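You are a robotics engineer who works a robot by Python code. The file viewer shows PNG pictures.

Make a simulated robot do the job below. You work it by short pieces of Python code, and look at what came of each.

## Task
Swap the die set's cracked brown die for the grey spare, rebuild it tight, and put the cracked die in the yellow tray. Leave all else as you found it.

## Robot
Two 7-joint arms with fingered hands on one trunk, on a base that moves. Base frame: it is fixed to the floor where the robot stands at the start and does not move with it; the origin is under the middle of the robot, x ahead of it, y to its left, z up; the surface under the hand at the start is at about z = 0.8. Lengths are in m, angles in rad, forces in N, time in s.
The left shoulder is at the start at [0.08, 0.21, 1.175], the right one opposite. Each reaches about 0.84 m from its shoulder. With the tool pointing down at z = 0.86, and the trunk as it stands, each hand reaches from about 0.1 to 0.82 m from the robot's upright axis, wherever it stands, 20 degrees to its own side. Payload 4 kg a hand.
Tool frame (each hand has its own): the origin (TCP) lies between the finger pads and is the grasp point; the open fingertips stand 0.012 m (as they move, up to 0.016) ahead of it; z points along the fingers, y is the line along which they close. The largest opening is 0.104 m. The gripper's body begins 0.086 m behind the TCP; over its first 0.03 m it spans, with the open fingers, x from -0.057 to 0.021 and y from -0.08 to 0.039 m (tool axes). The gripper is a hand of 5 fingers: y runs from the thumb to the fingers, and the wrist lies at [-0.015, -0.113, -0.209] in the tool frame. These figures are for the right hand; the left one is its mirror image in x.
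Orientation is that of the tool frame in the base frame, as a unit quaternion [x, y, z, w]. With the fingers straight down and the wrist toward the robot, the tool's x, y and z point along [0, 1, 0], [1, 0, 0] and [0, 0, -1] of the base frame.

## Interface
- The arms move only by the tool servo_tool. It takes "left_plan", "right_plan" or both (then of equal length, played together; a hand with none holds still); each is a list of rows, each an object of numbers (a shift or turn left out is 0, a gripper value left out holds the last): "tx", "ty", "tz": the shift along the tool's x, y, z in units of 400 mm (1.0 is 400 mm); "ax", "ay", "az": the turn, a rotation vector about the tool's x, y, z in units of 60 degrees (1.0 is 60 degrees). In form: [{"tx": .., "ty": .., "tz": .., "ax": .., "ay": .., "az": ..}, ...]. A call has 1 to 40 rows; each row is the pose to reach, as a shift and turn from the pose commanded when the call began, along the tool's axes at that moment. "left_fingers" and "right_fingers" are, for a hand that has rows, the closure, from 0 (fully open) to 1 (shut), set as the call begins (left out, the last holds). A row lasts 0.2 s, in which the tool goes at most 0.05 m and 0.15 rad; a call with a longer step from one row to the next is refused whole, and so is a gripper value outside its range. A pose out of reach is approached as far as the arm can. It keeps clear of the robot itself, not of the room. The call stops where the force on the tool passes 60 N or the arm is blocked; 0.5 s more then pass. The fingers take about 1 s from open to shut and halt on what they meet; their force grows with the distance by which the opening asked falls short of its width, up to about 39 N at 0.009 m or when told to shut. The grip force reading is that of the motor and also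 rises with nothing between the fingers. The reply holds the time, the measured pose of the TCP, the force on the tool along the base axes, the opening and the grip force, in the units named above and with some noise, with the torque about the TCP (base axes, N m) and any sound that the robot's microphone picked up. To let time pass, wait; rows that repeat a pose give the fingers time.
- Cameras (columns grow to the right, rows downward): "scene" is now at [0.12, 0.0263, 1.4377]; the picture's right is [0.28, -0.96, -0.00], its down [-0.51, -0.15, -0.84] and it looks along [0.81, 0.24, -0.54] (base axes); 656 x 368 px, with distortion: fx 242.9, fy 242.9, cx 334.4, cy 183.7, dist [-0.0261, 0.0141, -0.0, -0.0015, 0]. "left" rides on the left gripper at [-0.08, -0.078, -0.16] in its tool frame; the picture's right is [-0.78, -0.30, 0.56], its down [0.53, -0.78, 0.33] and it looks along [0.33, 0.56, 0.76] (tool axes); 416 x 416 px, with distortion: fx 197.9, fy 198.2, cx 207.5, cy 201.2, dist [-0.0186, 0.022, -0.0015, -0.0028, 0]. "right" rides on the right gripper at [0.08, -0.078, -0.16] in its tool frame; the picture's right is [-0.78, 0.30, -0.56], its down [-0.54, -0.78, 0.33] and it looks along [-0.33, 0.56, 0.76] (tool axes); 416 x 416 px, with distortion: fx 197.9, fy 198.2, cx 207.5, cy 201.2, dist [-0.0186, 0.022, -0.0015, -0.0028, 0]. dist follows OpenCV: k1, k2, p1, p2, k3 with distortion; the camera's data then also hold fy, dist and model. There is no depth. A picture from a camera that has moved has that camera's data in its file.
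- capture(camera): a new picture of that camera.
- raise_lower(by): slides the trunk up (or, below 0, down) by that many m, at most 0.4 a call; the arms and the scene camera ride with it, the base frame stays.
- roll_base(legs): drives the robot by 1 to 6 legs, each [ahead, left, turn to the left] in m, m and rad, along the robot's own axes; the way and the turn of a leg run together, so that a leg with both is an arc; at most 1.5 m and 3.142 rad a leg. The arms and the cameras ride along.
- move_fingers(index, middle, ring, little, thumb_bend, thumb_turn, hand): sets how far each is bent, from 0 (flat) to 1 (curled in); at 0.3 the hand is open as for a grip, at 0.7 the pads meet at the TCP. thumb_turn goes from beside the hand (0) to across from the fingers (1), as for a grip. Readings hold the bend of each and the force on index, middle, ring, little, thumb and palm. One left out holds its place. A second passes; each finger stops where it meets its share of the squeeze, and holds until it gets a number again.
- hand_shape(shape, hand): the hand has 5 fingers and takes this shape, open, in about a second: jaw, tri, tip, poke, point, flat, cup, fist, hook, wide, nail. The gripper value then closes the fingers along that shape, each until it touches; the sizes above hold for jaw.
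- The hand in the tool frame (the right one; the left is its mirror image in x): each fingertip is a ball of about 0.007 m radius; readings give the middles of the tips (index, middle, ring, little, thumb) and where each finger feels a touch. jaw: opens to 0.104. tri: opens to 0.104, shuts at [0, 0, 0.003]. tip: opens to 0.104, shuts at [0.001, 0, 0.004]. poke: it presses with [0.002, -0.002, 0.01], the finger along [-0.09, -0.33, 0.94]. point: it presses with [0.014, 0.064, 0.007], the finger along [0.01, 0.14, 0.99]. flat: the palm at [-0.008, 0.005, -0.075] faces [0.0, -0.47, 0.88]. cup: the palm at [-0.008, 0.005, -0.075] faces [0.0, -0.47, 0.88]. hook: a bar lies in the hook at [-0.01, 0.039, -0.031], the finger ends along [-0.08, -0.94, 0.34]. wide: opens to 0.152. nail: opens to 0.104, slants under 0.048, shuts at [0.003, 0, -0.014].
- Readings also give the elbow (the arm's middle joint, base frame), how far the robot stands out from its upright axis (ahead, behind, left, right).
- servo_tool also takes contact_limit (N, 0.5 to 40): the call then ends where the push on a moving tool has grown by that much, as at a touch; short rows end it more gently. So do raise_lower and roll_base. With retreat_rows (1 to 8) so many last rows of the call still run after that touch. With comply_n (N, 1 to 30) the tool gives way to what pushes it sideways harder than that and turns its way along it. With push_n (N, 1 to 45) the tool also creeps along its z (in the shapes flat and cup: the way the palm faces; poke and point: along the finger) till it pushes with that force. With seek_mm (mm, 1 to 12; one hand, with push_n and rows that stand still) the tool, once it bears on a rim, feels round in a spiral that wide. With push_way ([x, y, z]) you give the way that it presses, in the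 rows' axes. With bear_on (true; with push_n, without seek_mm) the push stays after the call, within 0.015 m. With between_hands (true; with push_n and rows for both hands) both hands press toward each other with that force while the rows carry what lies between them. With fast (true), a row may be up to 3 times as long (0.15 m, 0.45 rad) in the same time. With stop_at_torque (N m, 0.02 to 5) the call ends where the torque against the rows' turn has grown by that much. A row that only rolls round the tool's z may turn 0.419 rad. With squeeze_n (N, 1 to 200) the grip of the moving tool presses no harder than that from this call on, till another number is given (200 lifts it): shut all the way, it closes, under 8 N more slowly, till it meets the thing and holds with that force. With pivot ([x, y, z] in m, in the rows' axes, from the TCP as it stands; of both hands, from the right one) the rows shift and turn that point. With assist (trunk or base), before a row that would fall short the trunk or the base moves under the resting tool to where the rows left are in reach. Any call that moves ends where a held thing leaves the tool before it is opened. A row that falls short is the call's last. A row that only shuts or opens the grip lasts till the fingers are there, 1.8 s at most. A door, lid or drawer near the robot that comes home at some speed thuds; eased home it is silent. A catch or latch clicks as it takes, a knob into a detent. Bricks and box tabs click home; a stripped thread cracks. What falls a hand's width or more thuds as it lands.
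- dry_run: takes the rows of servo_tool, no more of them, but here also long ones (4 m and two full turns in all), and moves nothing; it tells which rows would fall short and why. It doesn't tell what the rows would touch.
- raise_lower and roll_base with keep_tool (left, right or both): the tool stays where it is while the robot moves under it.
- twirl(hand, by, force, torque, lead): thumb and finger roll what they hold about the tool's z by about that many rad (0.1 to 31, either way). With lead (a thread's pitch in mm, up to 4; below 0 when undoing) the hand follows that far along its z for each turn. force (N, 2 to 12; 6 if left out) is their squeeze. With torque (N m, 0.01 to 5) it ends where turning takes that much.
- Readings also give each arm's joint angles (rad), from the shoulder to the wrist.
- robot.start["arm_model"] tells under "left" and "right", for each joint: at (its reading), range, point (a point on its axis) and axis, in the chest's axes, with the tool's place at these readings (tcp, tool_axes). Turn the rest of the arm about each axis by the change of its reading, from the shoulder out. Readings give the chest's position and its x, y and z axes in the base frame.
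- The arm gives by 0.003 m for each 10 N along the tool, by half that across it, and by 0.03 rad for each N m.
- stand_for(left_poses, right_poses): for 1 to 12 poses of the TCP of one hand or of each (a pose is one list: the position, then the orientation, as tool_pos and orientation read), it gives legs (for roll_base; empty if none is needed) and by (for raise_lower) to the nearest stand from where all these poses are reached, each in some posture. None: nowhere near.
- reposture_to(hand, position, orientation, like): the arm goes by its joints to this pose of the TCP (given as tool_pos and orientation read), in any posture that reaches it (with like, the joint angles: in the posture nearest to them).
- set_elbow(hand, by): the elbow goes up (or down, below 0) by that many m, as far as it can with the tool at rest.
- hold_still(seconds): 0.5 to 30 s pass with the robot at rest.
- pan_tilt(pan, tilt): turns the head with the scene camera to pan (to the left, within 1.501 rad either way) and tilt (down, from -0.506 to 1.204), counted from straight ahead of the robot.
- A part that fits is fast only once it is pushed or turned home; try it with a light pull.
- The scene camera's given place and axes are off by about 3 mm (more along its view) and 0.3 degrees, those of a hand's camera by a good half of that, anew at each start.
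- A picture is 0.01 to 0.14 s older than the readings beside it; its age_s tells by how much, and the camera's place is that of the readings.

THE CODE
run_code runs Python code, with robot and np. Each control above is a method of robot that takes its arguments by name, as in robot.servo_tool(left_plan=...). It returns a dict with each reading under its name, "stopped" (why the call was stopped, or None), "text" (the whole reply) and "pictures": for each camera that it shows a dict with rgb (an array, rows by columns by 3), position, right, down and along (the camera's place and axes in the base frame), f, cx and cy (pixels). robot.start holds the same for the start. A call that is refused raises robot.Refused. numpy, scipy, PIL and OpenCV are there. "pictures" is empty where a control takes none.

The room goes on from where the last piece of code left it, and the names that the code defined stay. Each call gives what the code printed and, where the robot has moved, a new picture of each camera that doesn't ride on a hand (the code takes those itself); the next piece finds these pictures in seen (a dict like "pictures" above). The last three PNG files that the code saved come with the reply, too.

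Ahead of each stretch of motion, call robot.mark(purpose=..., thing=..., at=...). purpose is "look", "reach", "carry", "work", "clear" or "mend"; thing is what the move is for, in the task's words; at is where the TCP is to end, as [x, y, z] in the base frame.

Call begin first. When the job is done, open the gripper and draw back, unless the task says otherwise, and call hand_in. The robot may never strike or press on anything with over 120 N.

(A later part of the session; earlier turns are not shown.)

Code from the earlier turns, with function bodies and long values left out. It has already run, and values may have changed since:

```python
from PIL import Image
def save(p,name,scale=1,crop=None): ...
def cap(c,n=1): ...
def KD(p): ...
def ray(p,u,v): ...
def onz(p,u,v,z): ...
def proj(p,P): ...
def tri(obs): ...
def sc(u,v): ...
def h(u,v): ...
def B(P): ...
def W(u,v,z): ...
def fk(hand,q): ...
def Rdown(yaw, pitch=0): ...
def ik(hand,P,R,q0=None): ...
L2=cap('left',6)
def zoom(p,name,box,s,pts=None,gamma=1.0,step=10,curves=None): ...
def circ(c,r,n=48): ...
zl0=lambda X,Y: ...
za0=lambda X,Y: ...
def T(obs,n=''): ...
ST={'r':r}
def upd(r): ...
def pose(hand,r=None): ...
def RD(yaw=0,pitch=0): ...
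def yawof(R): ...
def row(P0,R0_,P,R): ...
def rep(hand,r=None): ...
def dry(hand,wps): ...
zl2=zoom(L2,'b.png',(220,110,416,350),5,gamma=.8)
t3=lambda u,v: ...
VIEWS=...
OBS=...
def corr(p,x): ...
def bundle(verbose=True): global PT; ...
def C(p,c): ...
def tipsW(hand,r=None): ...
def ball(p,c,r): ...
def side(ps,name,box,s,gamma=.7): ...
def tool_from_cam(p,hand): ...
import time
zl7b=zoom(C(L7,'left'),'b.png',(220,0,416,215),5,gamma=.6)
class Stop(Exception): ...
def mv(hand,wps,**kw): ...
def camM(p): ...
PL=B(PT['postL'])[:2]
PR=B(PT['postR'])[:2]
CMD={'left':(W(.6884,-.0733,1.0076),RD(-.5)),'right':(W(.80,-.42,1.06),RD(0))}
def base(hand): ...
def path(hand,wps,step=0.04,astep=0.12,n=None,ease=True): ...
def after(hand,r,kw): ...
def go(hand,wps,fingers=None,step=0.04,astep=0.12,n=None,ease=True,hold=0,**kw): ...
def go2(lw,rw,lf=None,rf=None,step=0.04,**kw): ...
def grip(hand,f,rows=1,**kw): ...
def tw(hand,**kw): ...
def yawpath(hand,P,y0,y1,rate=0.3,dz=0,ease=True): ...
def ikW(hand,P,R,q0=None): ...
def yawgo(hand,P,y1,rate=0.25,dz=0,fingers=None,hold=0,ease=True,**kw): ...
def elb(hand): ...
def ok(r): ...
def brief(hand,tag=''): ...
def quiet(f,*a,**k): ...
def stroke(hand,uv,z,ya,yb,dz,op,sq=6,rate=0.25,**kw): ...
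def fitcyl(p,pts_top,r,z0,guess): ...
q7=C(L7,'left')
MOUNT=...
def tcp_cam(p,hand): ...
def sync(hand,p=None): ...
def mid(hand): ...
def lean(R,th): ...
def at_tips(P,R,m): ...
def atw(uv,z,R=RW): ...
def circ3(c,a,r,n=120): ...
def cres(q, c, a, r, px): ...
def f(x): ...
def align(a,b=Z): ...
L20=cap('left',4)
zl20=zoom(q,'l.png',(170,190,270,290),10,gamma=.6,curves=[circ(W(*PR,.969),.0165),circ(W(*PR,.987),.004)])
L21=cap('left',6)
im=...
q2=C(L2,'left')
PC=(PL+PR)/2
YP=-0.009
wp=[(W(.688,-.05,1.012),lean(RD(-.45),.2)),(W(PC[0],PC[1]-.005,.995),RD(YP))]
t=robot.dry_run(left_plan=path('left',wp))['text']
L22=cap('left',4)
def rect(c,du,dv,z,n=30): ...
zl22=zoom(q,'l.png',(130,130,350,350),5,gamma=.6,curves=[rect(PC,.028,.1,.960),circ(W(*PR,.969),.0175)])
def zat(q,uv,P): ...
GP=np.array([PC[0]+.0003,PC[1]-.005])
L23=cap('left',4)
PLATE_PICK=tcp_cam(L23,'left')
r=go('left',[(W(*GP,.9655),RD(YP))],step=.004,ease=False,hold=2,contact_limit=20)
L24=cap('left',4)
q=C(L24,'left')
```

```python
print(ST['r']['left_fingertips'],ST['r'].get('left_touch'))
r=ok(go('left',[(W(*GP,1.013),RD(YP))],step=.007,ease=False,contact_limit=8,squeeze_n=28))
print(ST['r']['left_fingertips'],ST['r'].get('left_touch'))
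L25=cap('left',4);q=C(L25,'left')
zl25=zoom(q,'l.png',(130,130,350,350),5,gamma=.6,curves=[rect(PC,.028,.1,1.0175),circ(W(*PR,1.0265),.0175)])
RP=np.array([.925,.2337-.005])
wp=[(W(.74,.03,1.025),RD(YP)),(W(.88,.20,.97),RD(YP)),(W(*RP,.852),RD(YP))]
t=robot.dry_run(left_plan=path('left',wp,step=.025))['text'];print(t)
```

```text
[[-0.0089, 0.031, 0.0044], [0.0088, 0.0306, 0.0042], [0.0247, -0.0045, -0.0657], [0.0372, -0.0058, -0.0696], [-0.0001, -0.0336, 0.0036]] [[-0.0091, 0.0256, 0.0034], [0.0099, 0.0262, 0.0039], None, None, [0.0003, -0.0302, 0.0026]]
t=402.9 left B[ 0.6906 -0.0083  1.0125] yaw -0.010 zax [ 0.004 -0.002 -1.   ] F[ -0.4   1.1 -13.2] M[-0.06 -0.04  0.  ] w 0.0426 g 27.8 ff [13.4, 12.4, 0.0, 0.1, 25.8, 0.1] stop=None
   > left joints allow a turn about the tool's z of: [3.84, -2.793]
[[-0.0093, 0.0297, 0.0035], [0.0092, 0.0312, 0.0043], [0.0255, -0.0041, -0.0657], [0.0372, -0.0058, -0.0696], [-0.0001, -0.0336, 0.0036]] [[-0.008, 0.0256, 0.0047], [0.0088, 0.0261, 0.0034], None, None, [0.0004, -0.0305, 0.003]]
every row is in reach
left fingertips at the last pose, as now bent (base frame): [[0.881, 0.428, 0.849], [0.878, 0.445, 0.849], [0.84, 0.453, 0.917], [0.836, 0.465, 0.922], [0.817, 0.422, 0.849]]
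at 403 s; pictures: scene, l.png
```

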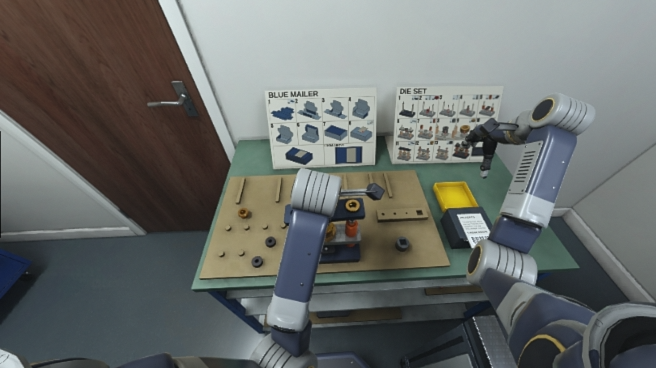

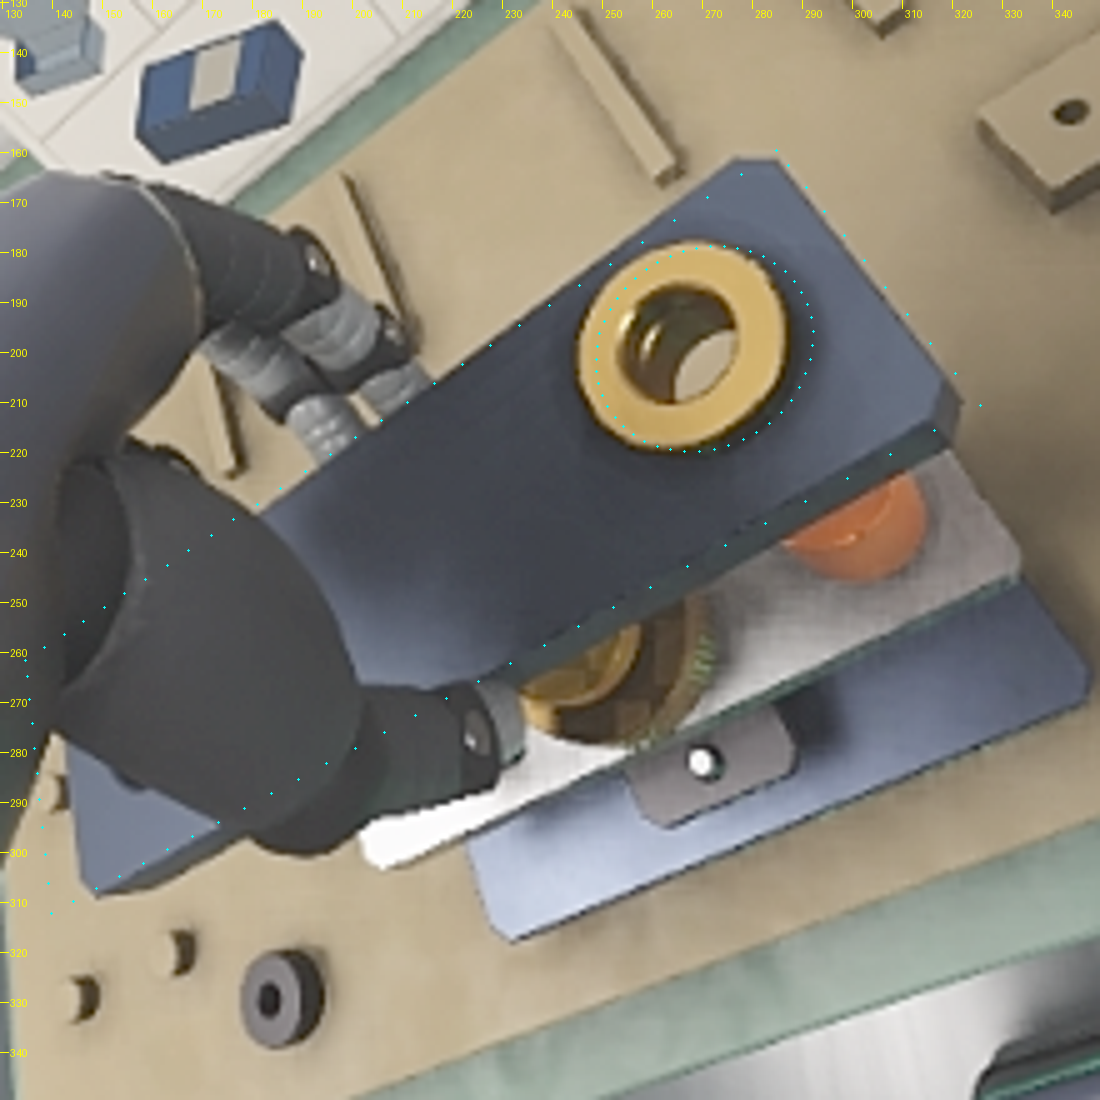

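```python
mv('left',wp,step=.025,hold=1);elb('left')
L26=cap('left',4);q=C(L26,'left');save(L26,'a.png',2)
r=go('left',[(W(*RP,.826),RD(YP))],step=.003,ease=False,contact_limit=10)
L27=cap('left',4);q=C(L27,'left');save(L27,'l.png',2);print(B(tcp_cam(L27,'left')[0]))
S8=cap('scene',8);zs8=zoom(C(S8,'scene'),'b.png',(280,195,380,275),11,gamma=.7)
```

```text
t=408.5 left B[0.9248 0.227  0.8528] yaw -0.012 zax [ 0.001 -0.004 -1.   ] F[ -0.1   0.1 -12.4] M[-0.03 -0.04 -0.03] w 0.0426 g 28.1 ff [13.6, 12.4, 0.1, 0.1, 25.9, 0.0] stop=None
   > left joints allow a turn about the tool's z of: [0.698, -1.047]
elbow [0.5183 0.1556 1.0678] [-0.194, 0.86, 0.702, 0.764, -0.291, -0.88, -0.361]
t=410.8 left B[0.925  0.2275 0.8378] yaw -0.010 zax [ 0.003 -0.    -1.   ] F[-0.4  1.4 -8.1] M[ 0.08 -0.05  0.05] w 0.0427 g 28.3 ff [13.7, 14.5, 0.0, 0.0, 27.8, 0.1] stop=stopped in row 9 (left hand): the force on the tool changed by as much as was asked; the commanded pose now lies on the row's line, as far along as the tool got
   > left joints allow a turn about the tool's z of: [0.698, -1.047]
   > stopped in row 9 (left hand): the force on the tool changed by as much as was asked; the commanded pose now lies on the row's line, as far along as the tool got
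[0.9238 0.2287 0.839 ]
at 411 s; pictures: scene, a.png, l.png, b.png
```

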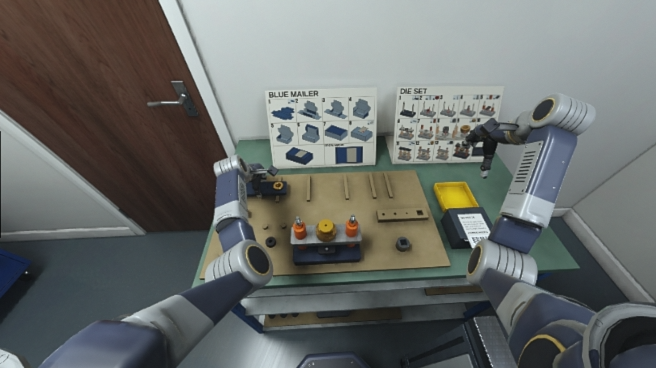

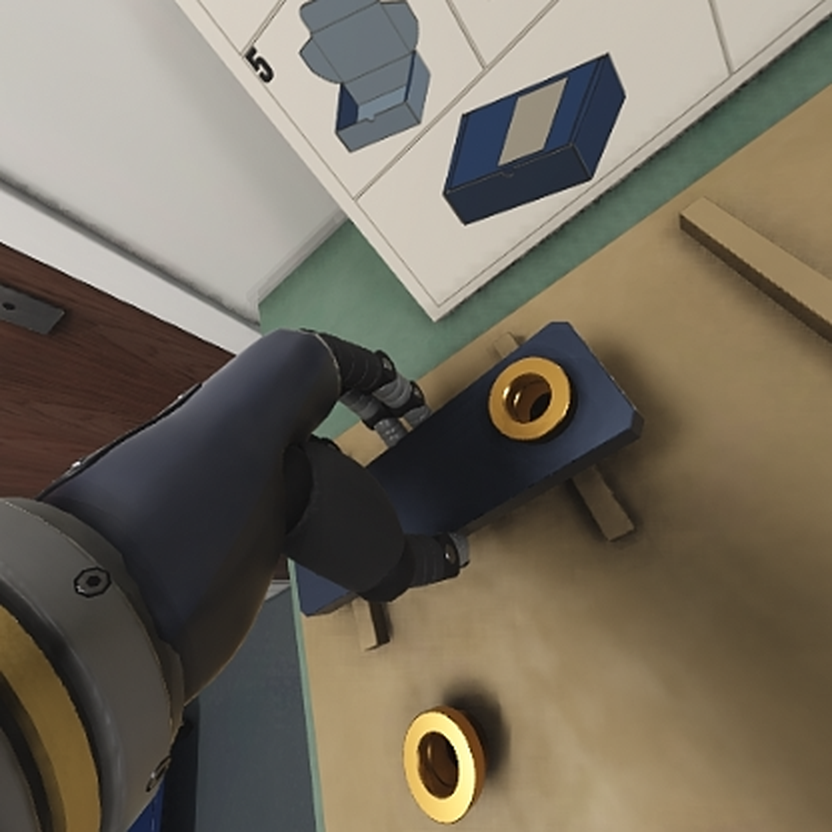

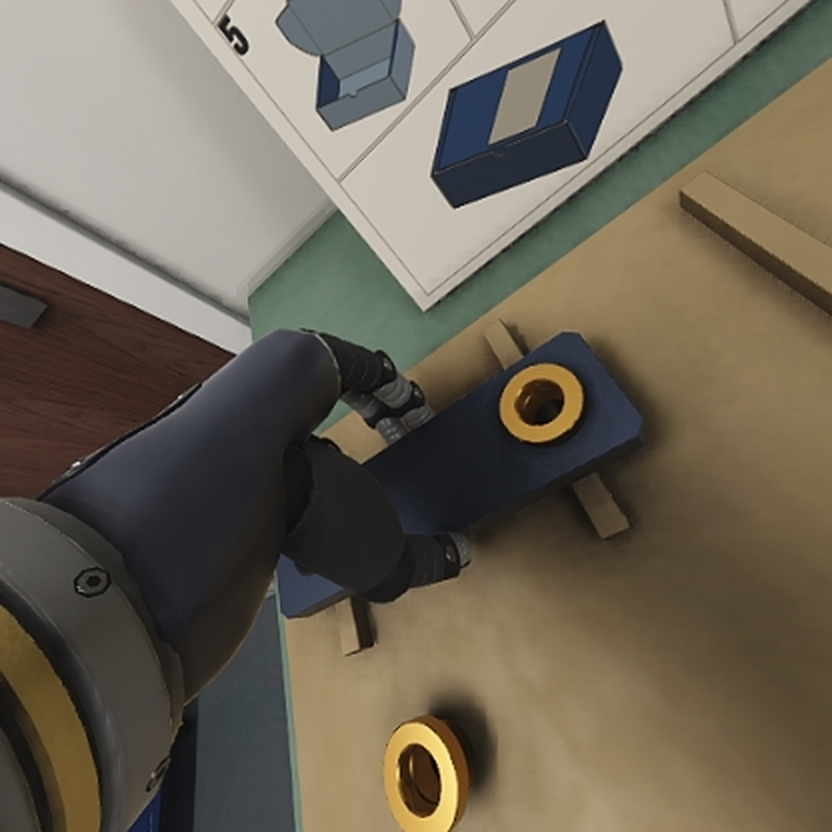

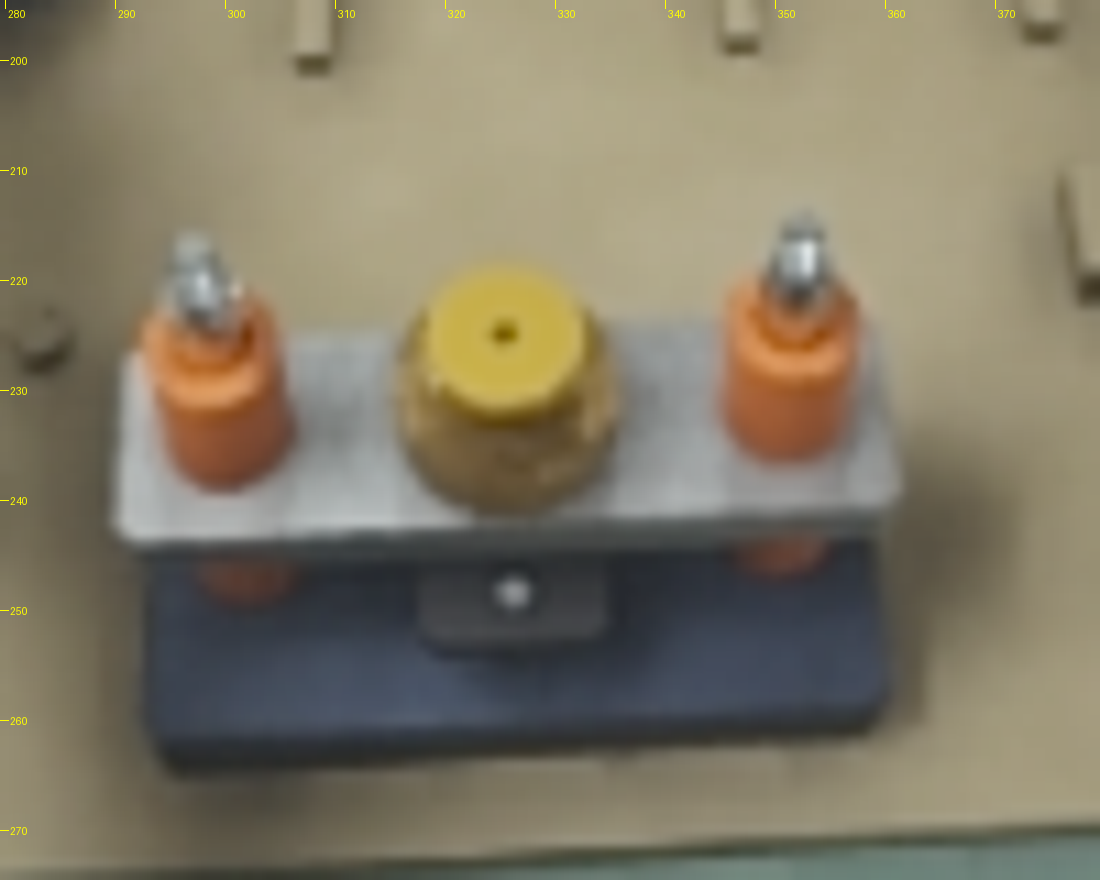

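```python
P,R=tcp_cam(L27,'left');CMD['left']=None
r=go('left',[(W(*RP,.832),RD(YP))],step=.0015,ease=False,contact_limit=7.5,hold=2);print(r.get('left_mean force'))
L27=cap('left',4);print(B(tcp_cam(L27,'left')[0]));save(L27,'a.png',2)
```

```text
t=412.2 left B[0.9247 0.2272 0.8377] yaw -0.012 zax [ 0.004  0.001 -1.   ] F[-1.  -0.6 -8.3] M[ 0.07 -0.07  0.03] w 0.0422 g 28.2 ff [13.4, 13.5, 0.1, 0.0, 27.7, 0.0] stop=stopped in row 5 (left hand): the force on the tool changed by as much as was asked; the commanded pose now lies on the row's line, as far along as the tool got
   > left joints allow a turn about the tool's z of: [0.698, -1.047]
   > stopped in row 5 (left hand): the force on the tool changed by as much as was asked; the commanded pose now lies on the row's line, as far along as the tool got
None
[0.9242 0.2273 0.8391]
at 412 s; pictures: scene, a.png
```

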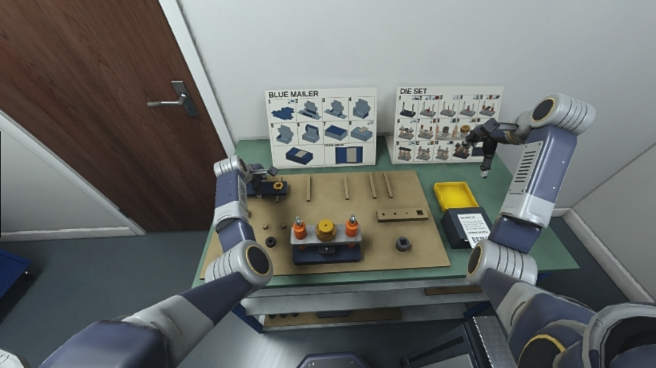

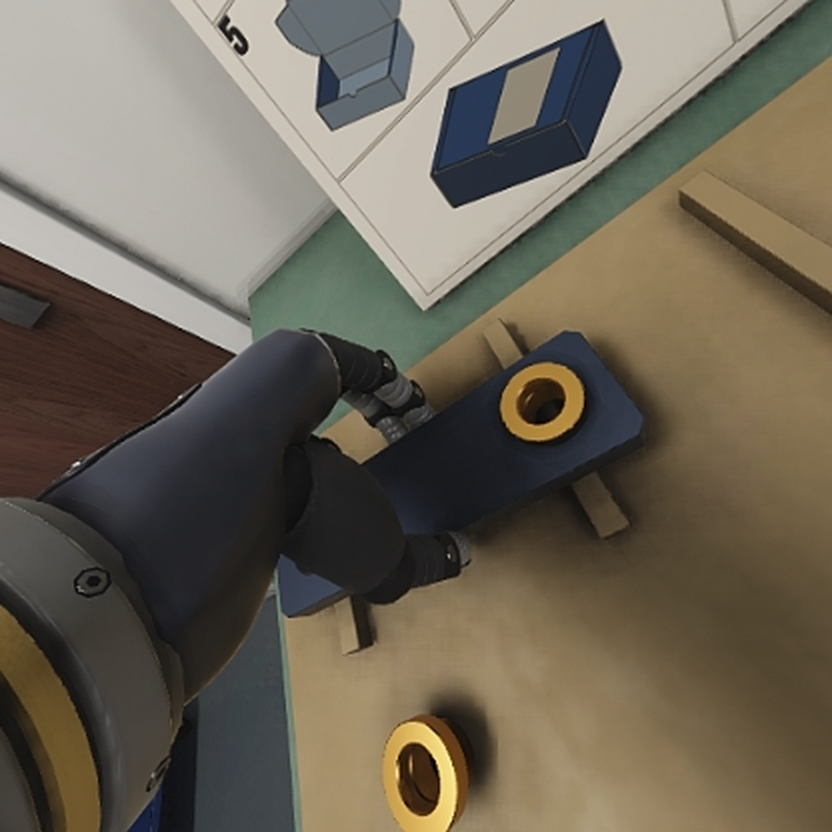

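```python
robot.mark(purpose='clear',thing='top plate on the rails',at=W(.92,.227,.89).tolist())
ok(quiet(grip,'left',0.27,squeeze_n=28));brief('left')
CMD['left']=None
quiet(mv,'left',[(W(.924,.227,.885),RD(YP))],step=.025,ease=False);brief('left')
L28=cap('left',4);save(L28,'b.png',2)
robot.mark(purpose='reach',thing='punch',at=W(*PC,1.0).tolist())
upd(robot.hand_shape(shape='tri',hand='right'))
lw=[(W(.87,.235,.93),RD(-.4)),(W(.75,.24,.94),RD(-1.0))];rw=[(W(.74,-.2,1.07),RD(0.1)),(W(*PC,1.005),RD(0.15))]
n=max(len(path('left',lw)),len(path('right',rw)))
t=robot.dry_run(left_plan=path('left',lw,n=n),right_plan=path('right',rw,n=n))['text'];print(t);assert t.startswith('every')
```

```text
t=415.1 B[0.9242 0.2267 0.8385] yaw -0.01 F[ 1.2 -0.2  0.2] M[0.   0.02 0.04] w 0.075 ff [0.0, 0.0, 0.0, 0.0, 0.0, 0.1] el [0.52 0.16 1.07] None []
 t=416.0 B[0.9245 0.226  0.8876] yaw -0.01 F[-0.6  1.2 -0.1] M[-0.02 -0.05 -0.04] w 0.075 ff [0.0, 0.0, 0.1, 0.1, 0.0, 0.0] el [0.52 0.16 1.07] None []
every row is in reach
left fingertips at the last pose, as now bent (base frame): [[0.703, 0.366, 0.934], [0.716, 0.379, 0.934], [0.689, 0.427, 0.994], [0.696, 0.435, 1.0], [0.644, 0.436, 0.935]]
right fingertips at the last pose, as now bent (base frame): [[0.721, 0.183, 1.003], [0.729, 0.167, 1.002], [0.673, 0.128, 1.058], [0.676, 0.117, 1.062], [0.616, 0.132, 1.004]]
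at 417 s; pictures: scene, b.png
```

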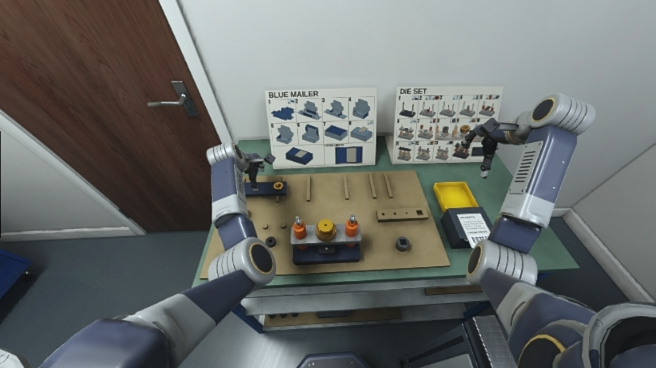

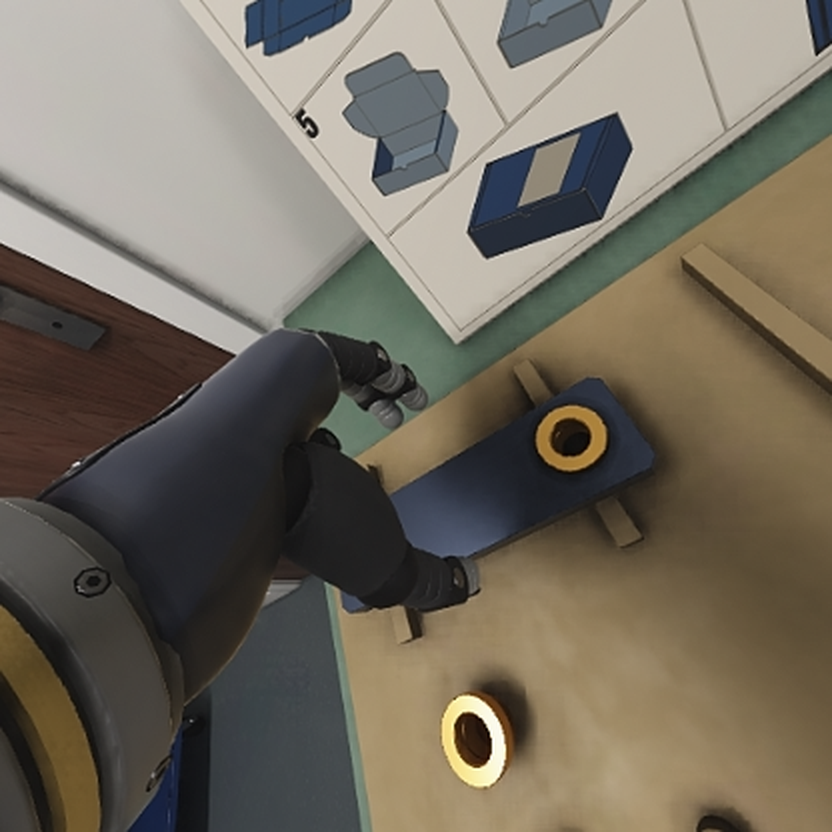

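```python
r=ok(quiet(go2,lw,rw,rf=0.42));brief('left');brief('right')
time.sleep(1.0)
L29=cap('left',6);R29=cap('right',6);print(B(tcp_cam(L29,'left')[0]))
ql=C(L29,'left');qr=C(R29,'right')
save(L29,'a.png',2)
cu=proj(ql,W(*PC,.93))[0].astype(int);zl29=zoom(ql,'l.png',(cu[0]-50,cu[1]-50,cu[0]+50,cu[1]+50),10,gamma=.6)
zr29=zoom(qr,'r.png',(130,190,240,300),9,gamma=.6)
print(r['right_fingertips'])
```

```text
t=420.7 B[0.7492 0.2408 0.9371] yaw -1.00 F[ 0.4 -0.1 -0.2] M[-0.02  0.01 -0.04] w 0.075 ff [0.0, 0.0, 0.1, 0.1, 0.0, 0.0] el [0.47 0.18 1.03] None []
 t=420.7 B[ 0.6877 -0.002   1.0075] yaw 0.15 F[0.1 0.2 0.4] M[0.01 0.01 0.  ] w 0.0594 ff [0.0, 0.0, 0.0, 0.0, 0.0, 0.1] el [ 0.43 -0.19  1.01] None []
[0.7485 0.241  0.9379]
[[0.0087, 0.0366, 0.0042], [-0.0075, 0.0368, 0.004], [-0.0255, -0.0066, -0.0553], [-0.037, -0.009, -0.0616], [0.0, -0.0382, 0.0029]]
at 421 s; pictures: scene, a.png, l.png, r.png
```

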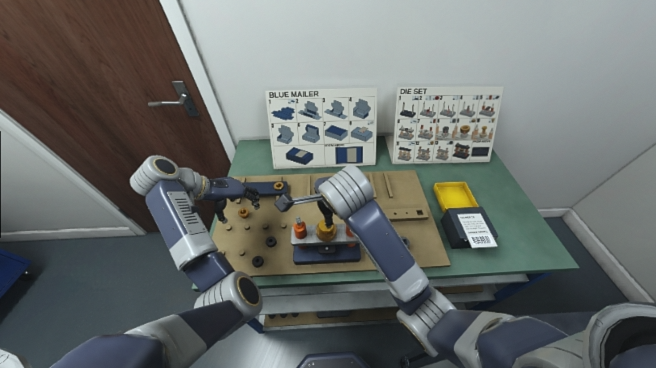

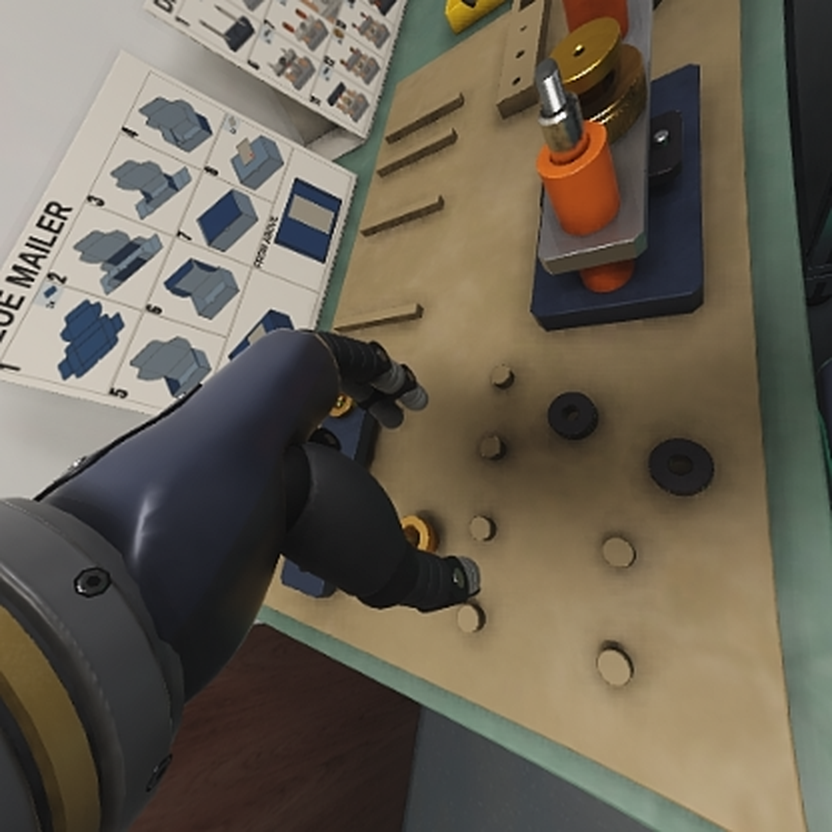

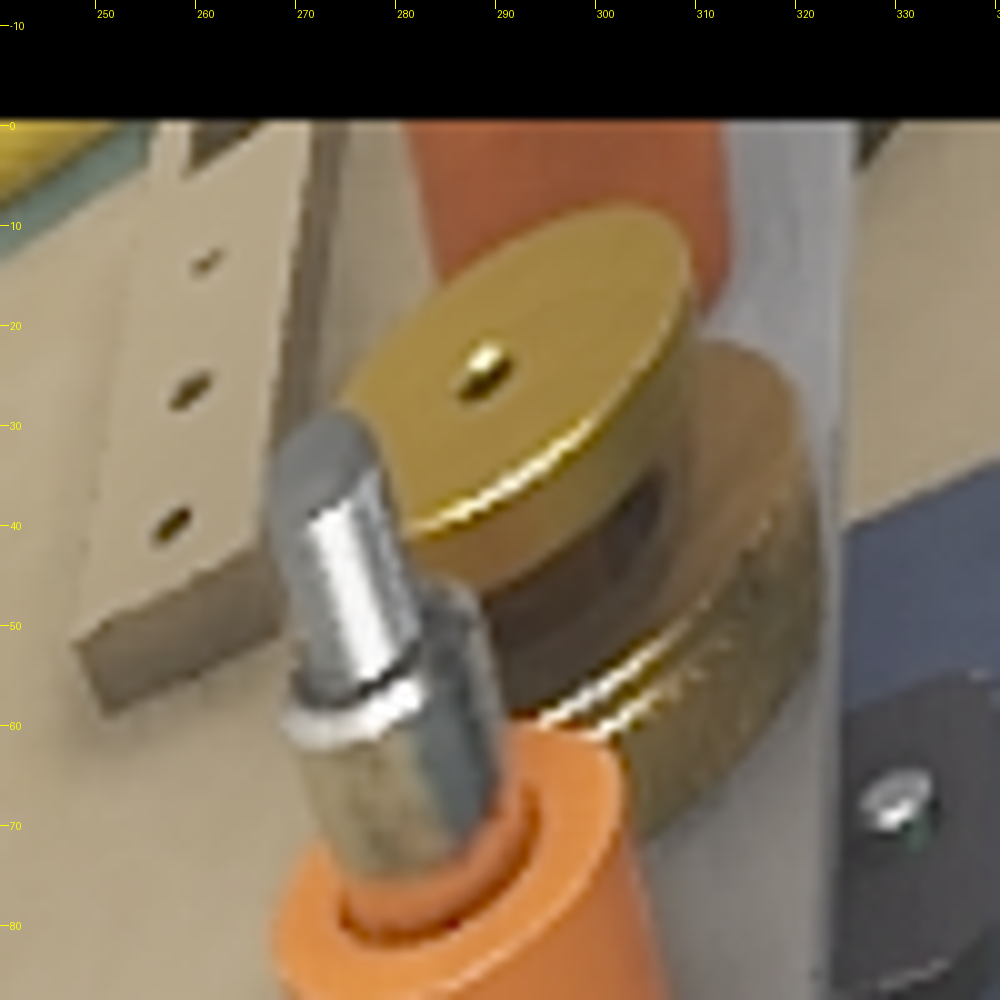

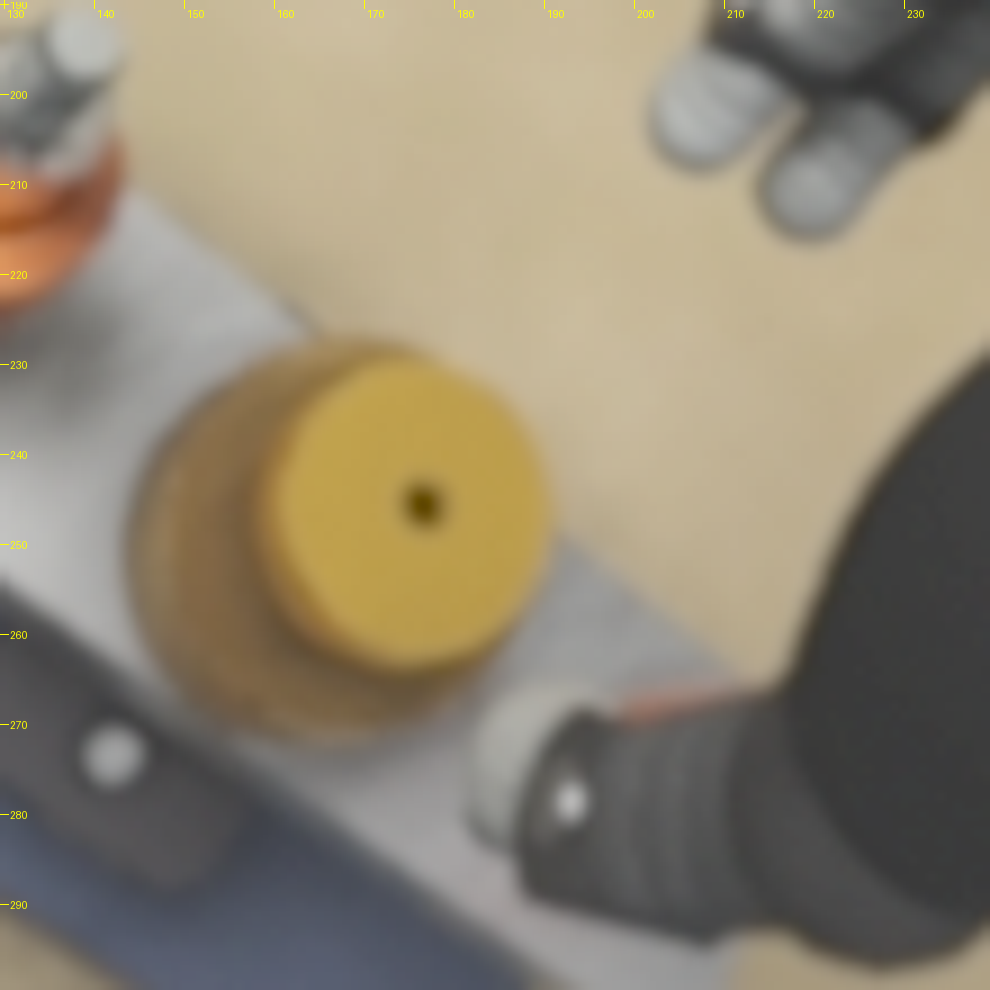

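```python
VIEWS['L29']=(L29,'left',1);VIEWS['R29']=(R29,'right',1);VIEWS['S8']=(S8,'scene',1);VIEWS['L20']=(L20,'left',1);VIEWS['L22']=(L22,'left',1)
OBS['punch']={'L29':zl29(484,371),'R29':zr29(423,504),'S8':zs8(505,333)}
OBS['pin'].update({'L29':zl29(895,795),'R29':zr29(113,755),'S8':zs8(513,592),'L22':zl22(675,756),'L20':h(457,662)})
OBS['postL'].update({'L29':zl29(318,460),'R29':zr29(83,42)})
OBS['h1'].update({'L29':zl29(172,526),'L20':zl20(459,33),'L22':zl22(1063,80)});OBS['h2']['L29']=zl29(190,390)
OBS['postR'].update({'L20':zl20(405,498),'L22':zl22(728,385)})
OBS['p1']['L29']=h(614,664);OBS['p2']['L29']=h(617,551);OBS['p4']['L29']=h(481,528);OBS['p6']['L29']=h(501,375)
OBS['FR']['L20']=h(665,312);OBS['BR']['L20']=h(364,256)
bundle()
ql=C(L29,'left');qr=C(R29,'right');pc=PT['punch']
tp=tipsW('right')
zoom(qr,'r.png',(130,190,240,300),9,gamma=.6,curves=[ball(qr,tp[i],.007) for i in (0,1,4)]+[circ(pc,.02),circ(pc-[0,0,.008],.02),circ(np.r_[pc[:2],.918],.027),circ(np.r_[pc[:2],.898],.027)])
zoom(ql,'l.png',(cu[0]-50,0,cu[0]+50,90),10,gamma=.6,curves=[circ(pc,.02),circ(pc-[0,0,.008],.02),circ(np.r_[pc[:2],.918],.027),circ(np.r_[pc[:2],.898],.027)]);
```

```text
S0 rms 0.22 []
S1 rms 0.27 []
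S2 rms 0.24 []
L0 rms 0.26 []
L2 rms 0.2 []
L3 rms 0.31 [('sheetBR', array([-0.3, -1.1]))]
R0 rms 0.37 []
R2 rms 0.2 []
R3 rms 0.21 []
L9 rms 0.28 [('sheetBR', array([ 1. , -0.1]))]
L5 rms 0.12 []
L29 rms 0.15 []
R29 rms 0.11 []
S8 rms 0.11 []
L20 rms 0.41 [('BR', array([-1., -0.]))]
L22 rms 0.24 []
{'scene': array([ 0.0026,  0.0015, -0.002 ,  0.0026,  0.0046,  0.0015]), 'left': array([-0.0005,  0.    ,  0.0023,  0.0029,  0.0018, -0.002 ]), 'right': array([-0.0015,  0.0002,  0.0005, -0.0066, -0.0029, -0.0016])} [ 0.0008 -0.0004  0.001 ]
postL [0.6894 0.0696 0.9851]
postR [ 0.6882 -0.0743  0.9852]
pin [ 0.6546 -0.002   0.8712]
h1 [ 0.7873 -0.1984  0.8321]
h2 [ 0.7866 -0.2382  0.8329]
h3 [ 0.7859 -0.2781  0.8334]
sq [ 0.7854 -0.3235  0.8331]
BR [ 1.0049 -0.3744  0.8116]
FL [0.6134 0.3663 0.8087]
FR [ 0.6069 -0.3713  0.8123]
p1 [0.6819 0.3168 0.8213]
p2 [0.682  0.257  0.8194]
p3 [0.7726 0.3171 0.8198]
p4 [0.7722 0.2568 0.819 ]
p5 [0.7713 0.1963 0.821 ]
p6 [0.7704 0.1364 0.8215]
sheetBR [ 1.0517 -0.2205  0.8042]
sheet2BL [ 1.0526 -0.2925  0.8051]
spare [ 0.6763 -0.2374  0.8403]
punch [ 0.6889 -0.0024  0.943 ]
at 421 s; pictures: r.png, l.png
```

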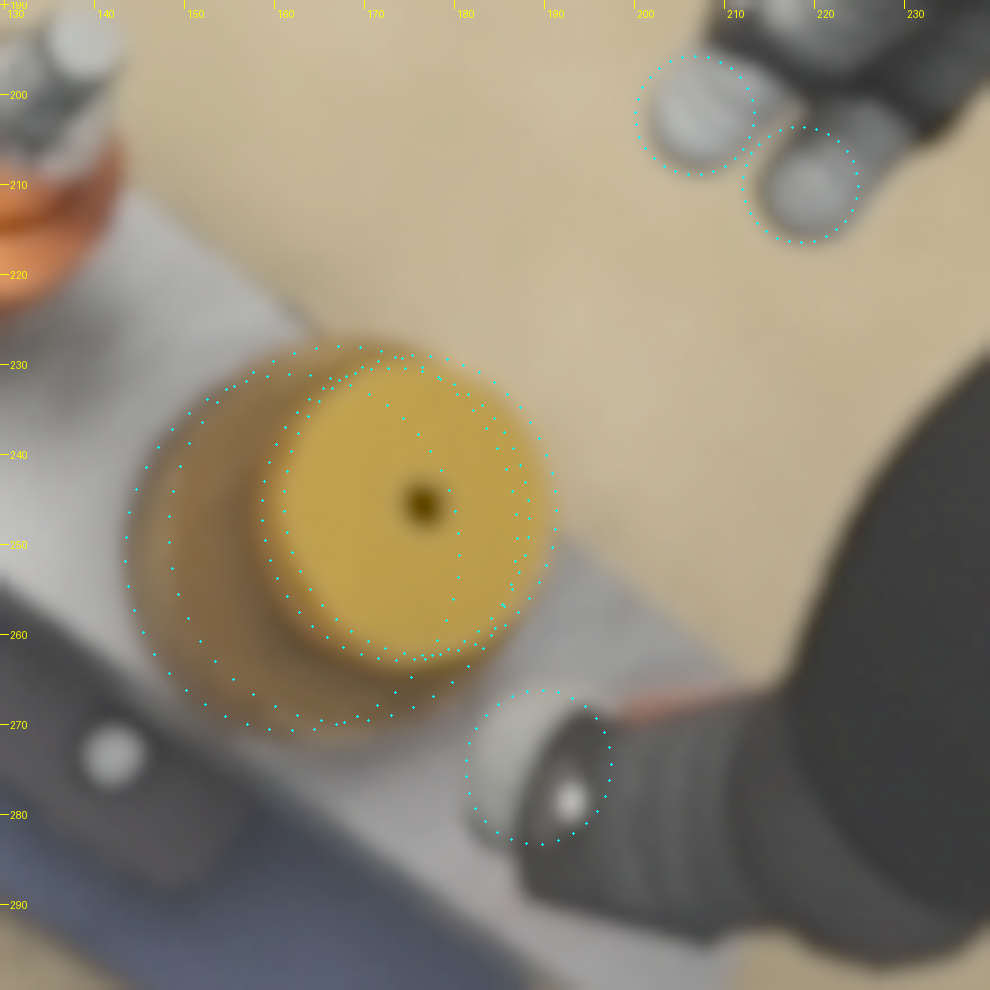

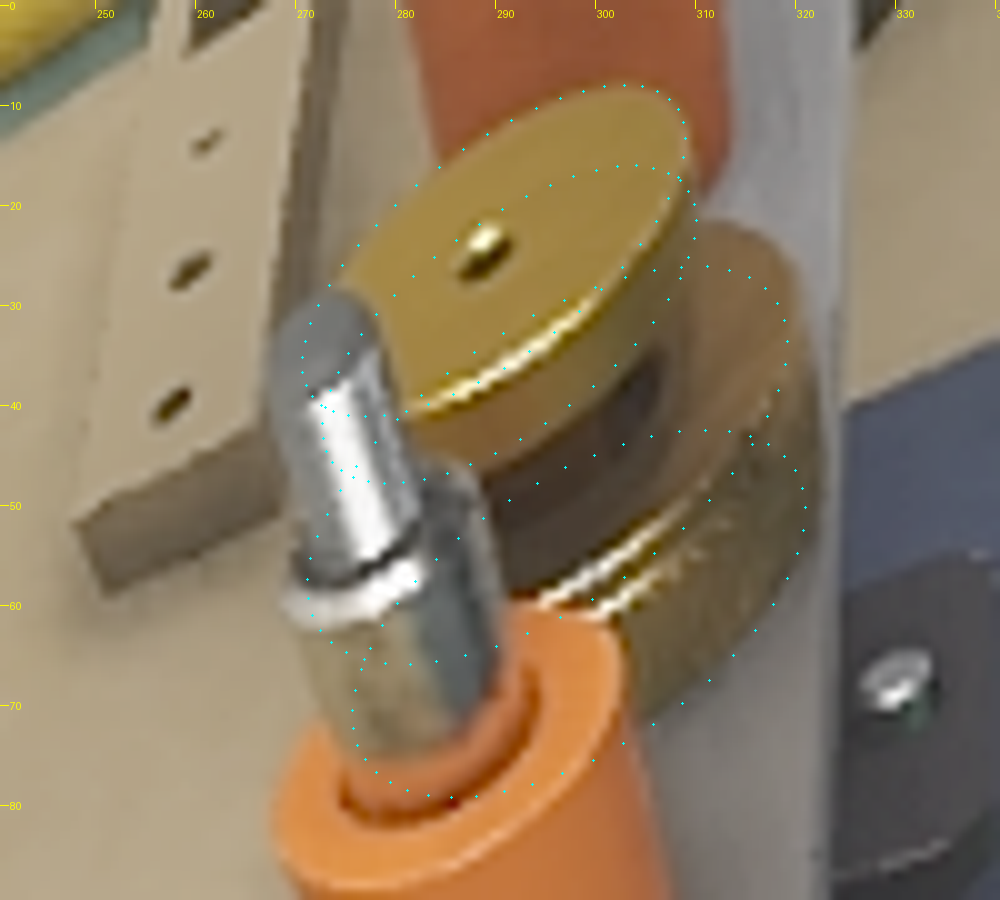

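```python
PL=B(PT['postL'])[:2];PR=B(PT['postR'])[:2];PC=B(PT['punch'])[:2]
MOUNT['right']=(np.array([.0803,-.0781,-.1600]),np.diag([-1,1,1.])@MOUNT['left'][1]@np.diag([-1,1,1.]))
print(B(tcp_cam(R29,'right')[0]),B(CMD['right'][0]))
robot.mark(purpose='reach',thing='punch',at=W(*PC,.9425).tolist())
RPU=RD(.15)
mv('right',[(W(*PC,.9425),RPU)],step=.018,hold=2)
R30=cap('right',4);print(B(tcp_cam(R30,'right')[0]))
qr=C(R30,'right');zoom(qr,'r.png',(150,190,250,290),9,gamma=.6,curves=[circ(pc,.02)])
L30=cap('left',4);zoom(C(L30,'left'),'l.png',(240,0,340,90),9,gamma=.6);
```

```text
[ 0.6879 -0.0039  1.0065] [ 0.6893 -0.0028  1.005 ]
t=422.2 right B[ 0.6871 -0.0013  0.943 ] yaw 0.153 zax [-0.005  0.006 -1.   ] F[0.2 1.3 0.8] M[-0.01 -0.03 -0.04] w 0.0594 g 0.1 ff [0.0, 0.1, 0.0, 0.0, 0.0, 0.0] stop=None
   > right joints allow a turn about the tool's z of: [2.967, -3.665]
[ 0.6866 -0.0009  0.9432]
at 422 s; pictures: scene, r.png, l.png
```

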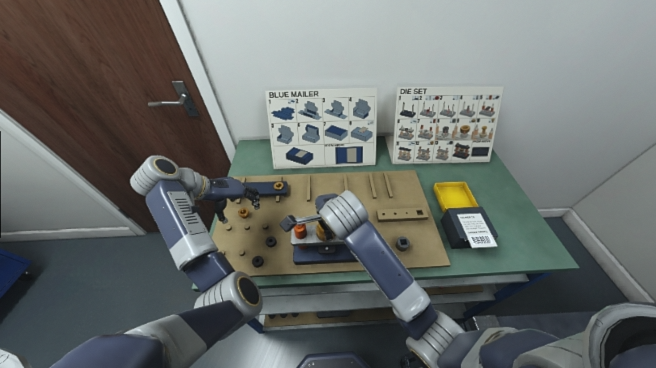

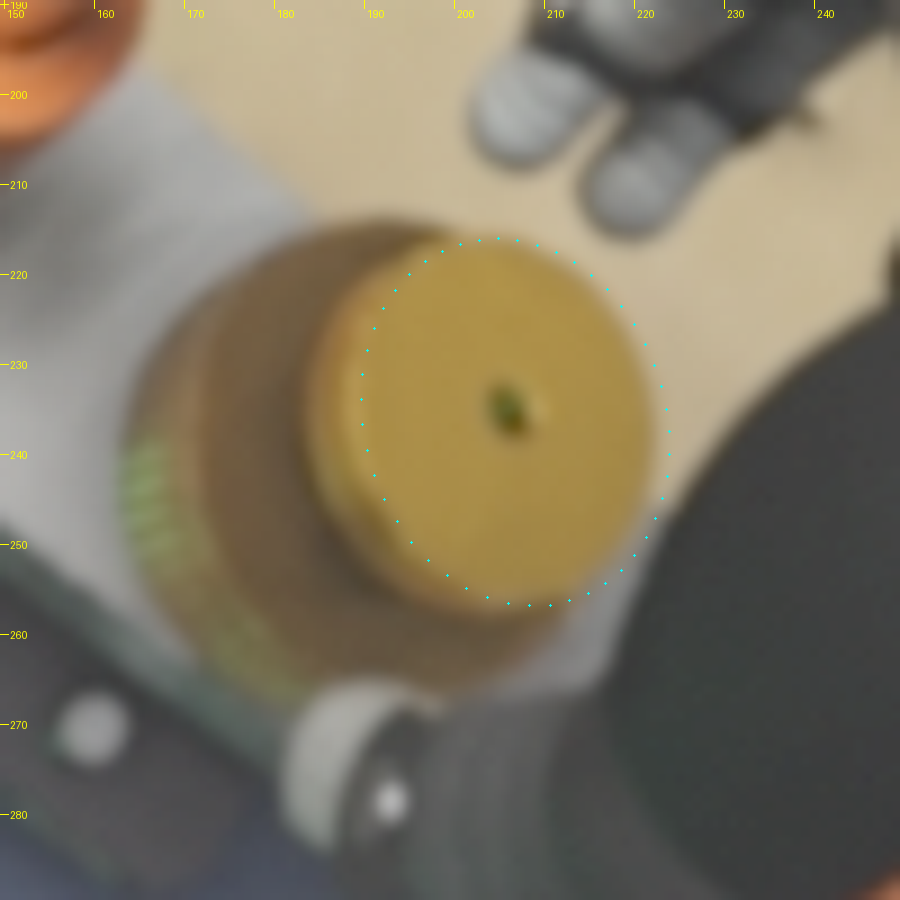

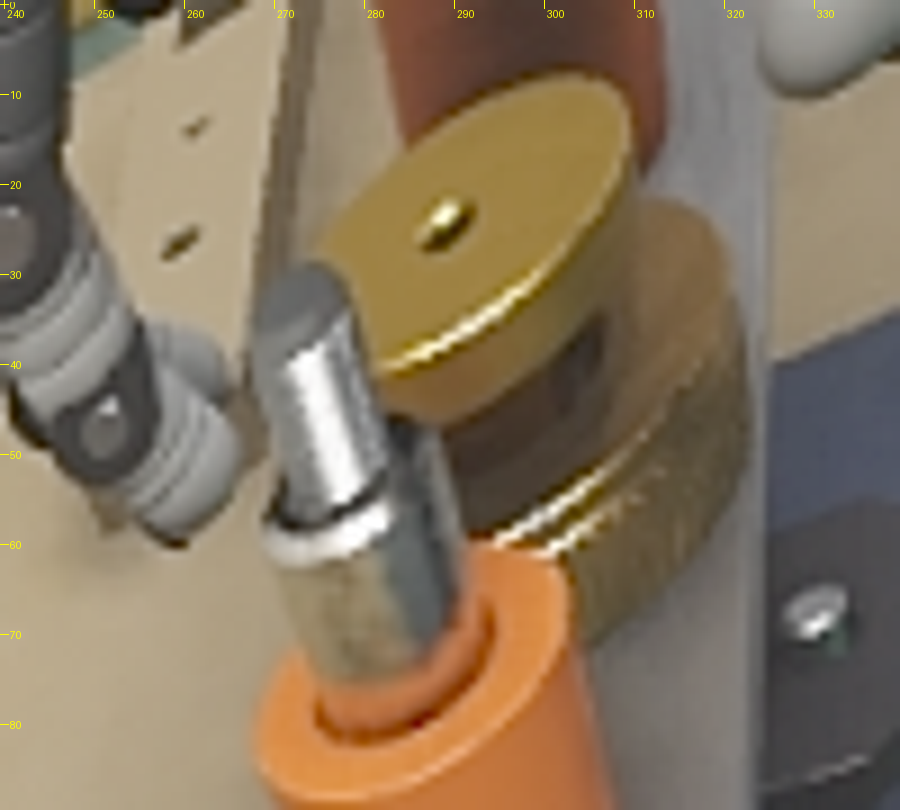

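```python
def nudge(hand,d,**kw):
    P,R=base(hand);return go(hand,[(P+W(*d),R)],**kw)
ok(quiet(nudge,'right',(.0018,0,-.0005),n=1,fingers=.52,squeeze_n=10))
ok(grip('right',1.0,squeeze_n=10));print(ST['r']['right_fingertips'],ST['r'].get('right_touch'))
R31=cap('right',4);PU_PICK=tcp_cam(R31,'right');PU_CMD=CMD['right'];print(B(PU_PICK[0]),B(PU_CMD[0]))
robot.mark(purpose='carry',thing='punch out of the die',at=W(*PC,1.0).tolist())
r=nudge('right',(0,0,.028),step=.005,ease=False,contact_limit=6)
L31=cap('left',4);zoom(C(L31,'left'),'l.png',(240,0,340,90),9,gamma=.6)
R32=cap('right',4);qr=C(R32,'right');zoom(qr,'r.png',(150,190,250,290),9,gamma=.6);print(ST['r']['right_fingertips'],ST['r'].get('right_touch'))
```

```text
t=424.4 right B[ 0.6887 -0.0009  0.9436] yaw 0.153 zax [-0.005  0.006 -1.   ] F[-0.3  0.5  0. ] M[-0.02  0.03  0.  ] w 0.0322 g 10.1 ff [4.7, 4.8, 0.0, 0.0, 9.3, 0.0] stop=None
   > right joints allow a turn about the tool's z of: [2.967, -3.665]
[[0.0089, 0.0226, 0.0043], [-0.0088, 0.0237, 0.0034], [-0.0244, -0.0061, -0.06], [-0.0363, -0.0071, -0.0659], [-0.0006, -0.0239, 0.0023]] [[0.0061, 0.0183, 0.0038], [-0.0082, 0.0195, 0.0037], None, None, [-0.0014, -0.0197, 0.002]]
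[ 0.6896 -0.0006  0.9423] [ 0.6907 -0.0024  0.942 ]
t=426.0 right B[ 0.6893 -0.0002  0.9724] yaw 0.153 zax [-0.005  0.006 -1.   ] F[-0.3 -0.2 -0.8] M[-0.    0.03 -0.03] w 0.0329 g 10.3 ff [4.6, 4.9, 0.0, 0.0, 9.1, 0.0] stop=None
   > right joints allow a turn about the tool's z of: [2.967, -3.665]
[[0.0089, 0.0226, 0.0043], [-0.0088, 0.0237, 0.0034], [-0.0247, -0.004, -0.0664], [-0.0376, -0.0053, -0.0713], [-0.0006, -0.0239, 0.0023]] [[0.0063, 0.018, 0.0034], [-0.0082, 0.0186, 0.0042], None, None, [-0.0005, -0.0198, 0.0032]]
at 426 s; pictures: scene, l.png, r.png
```

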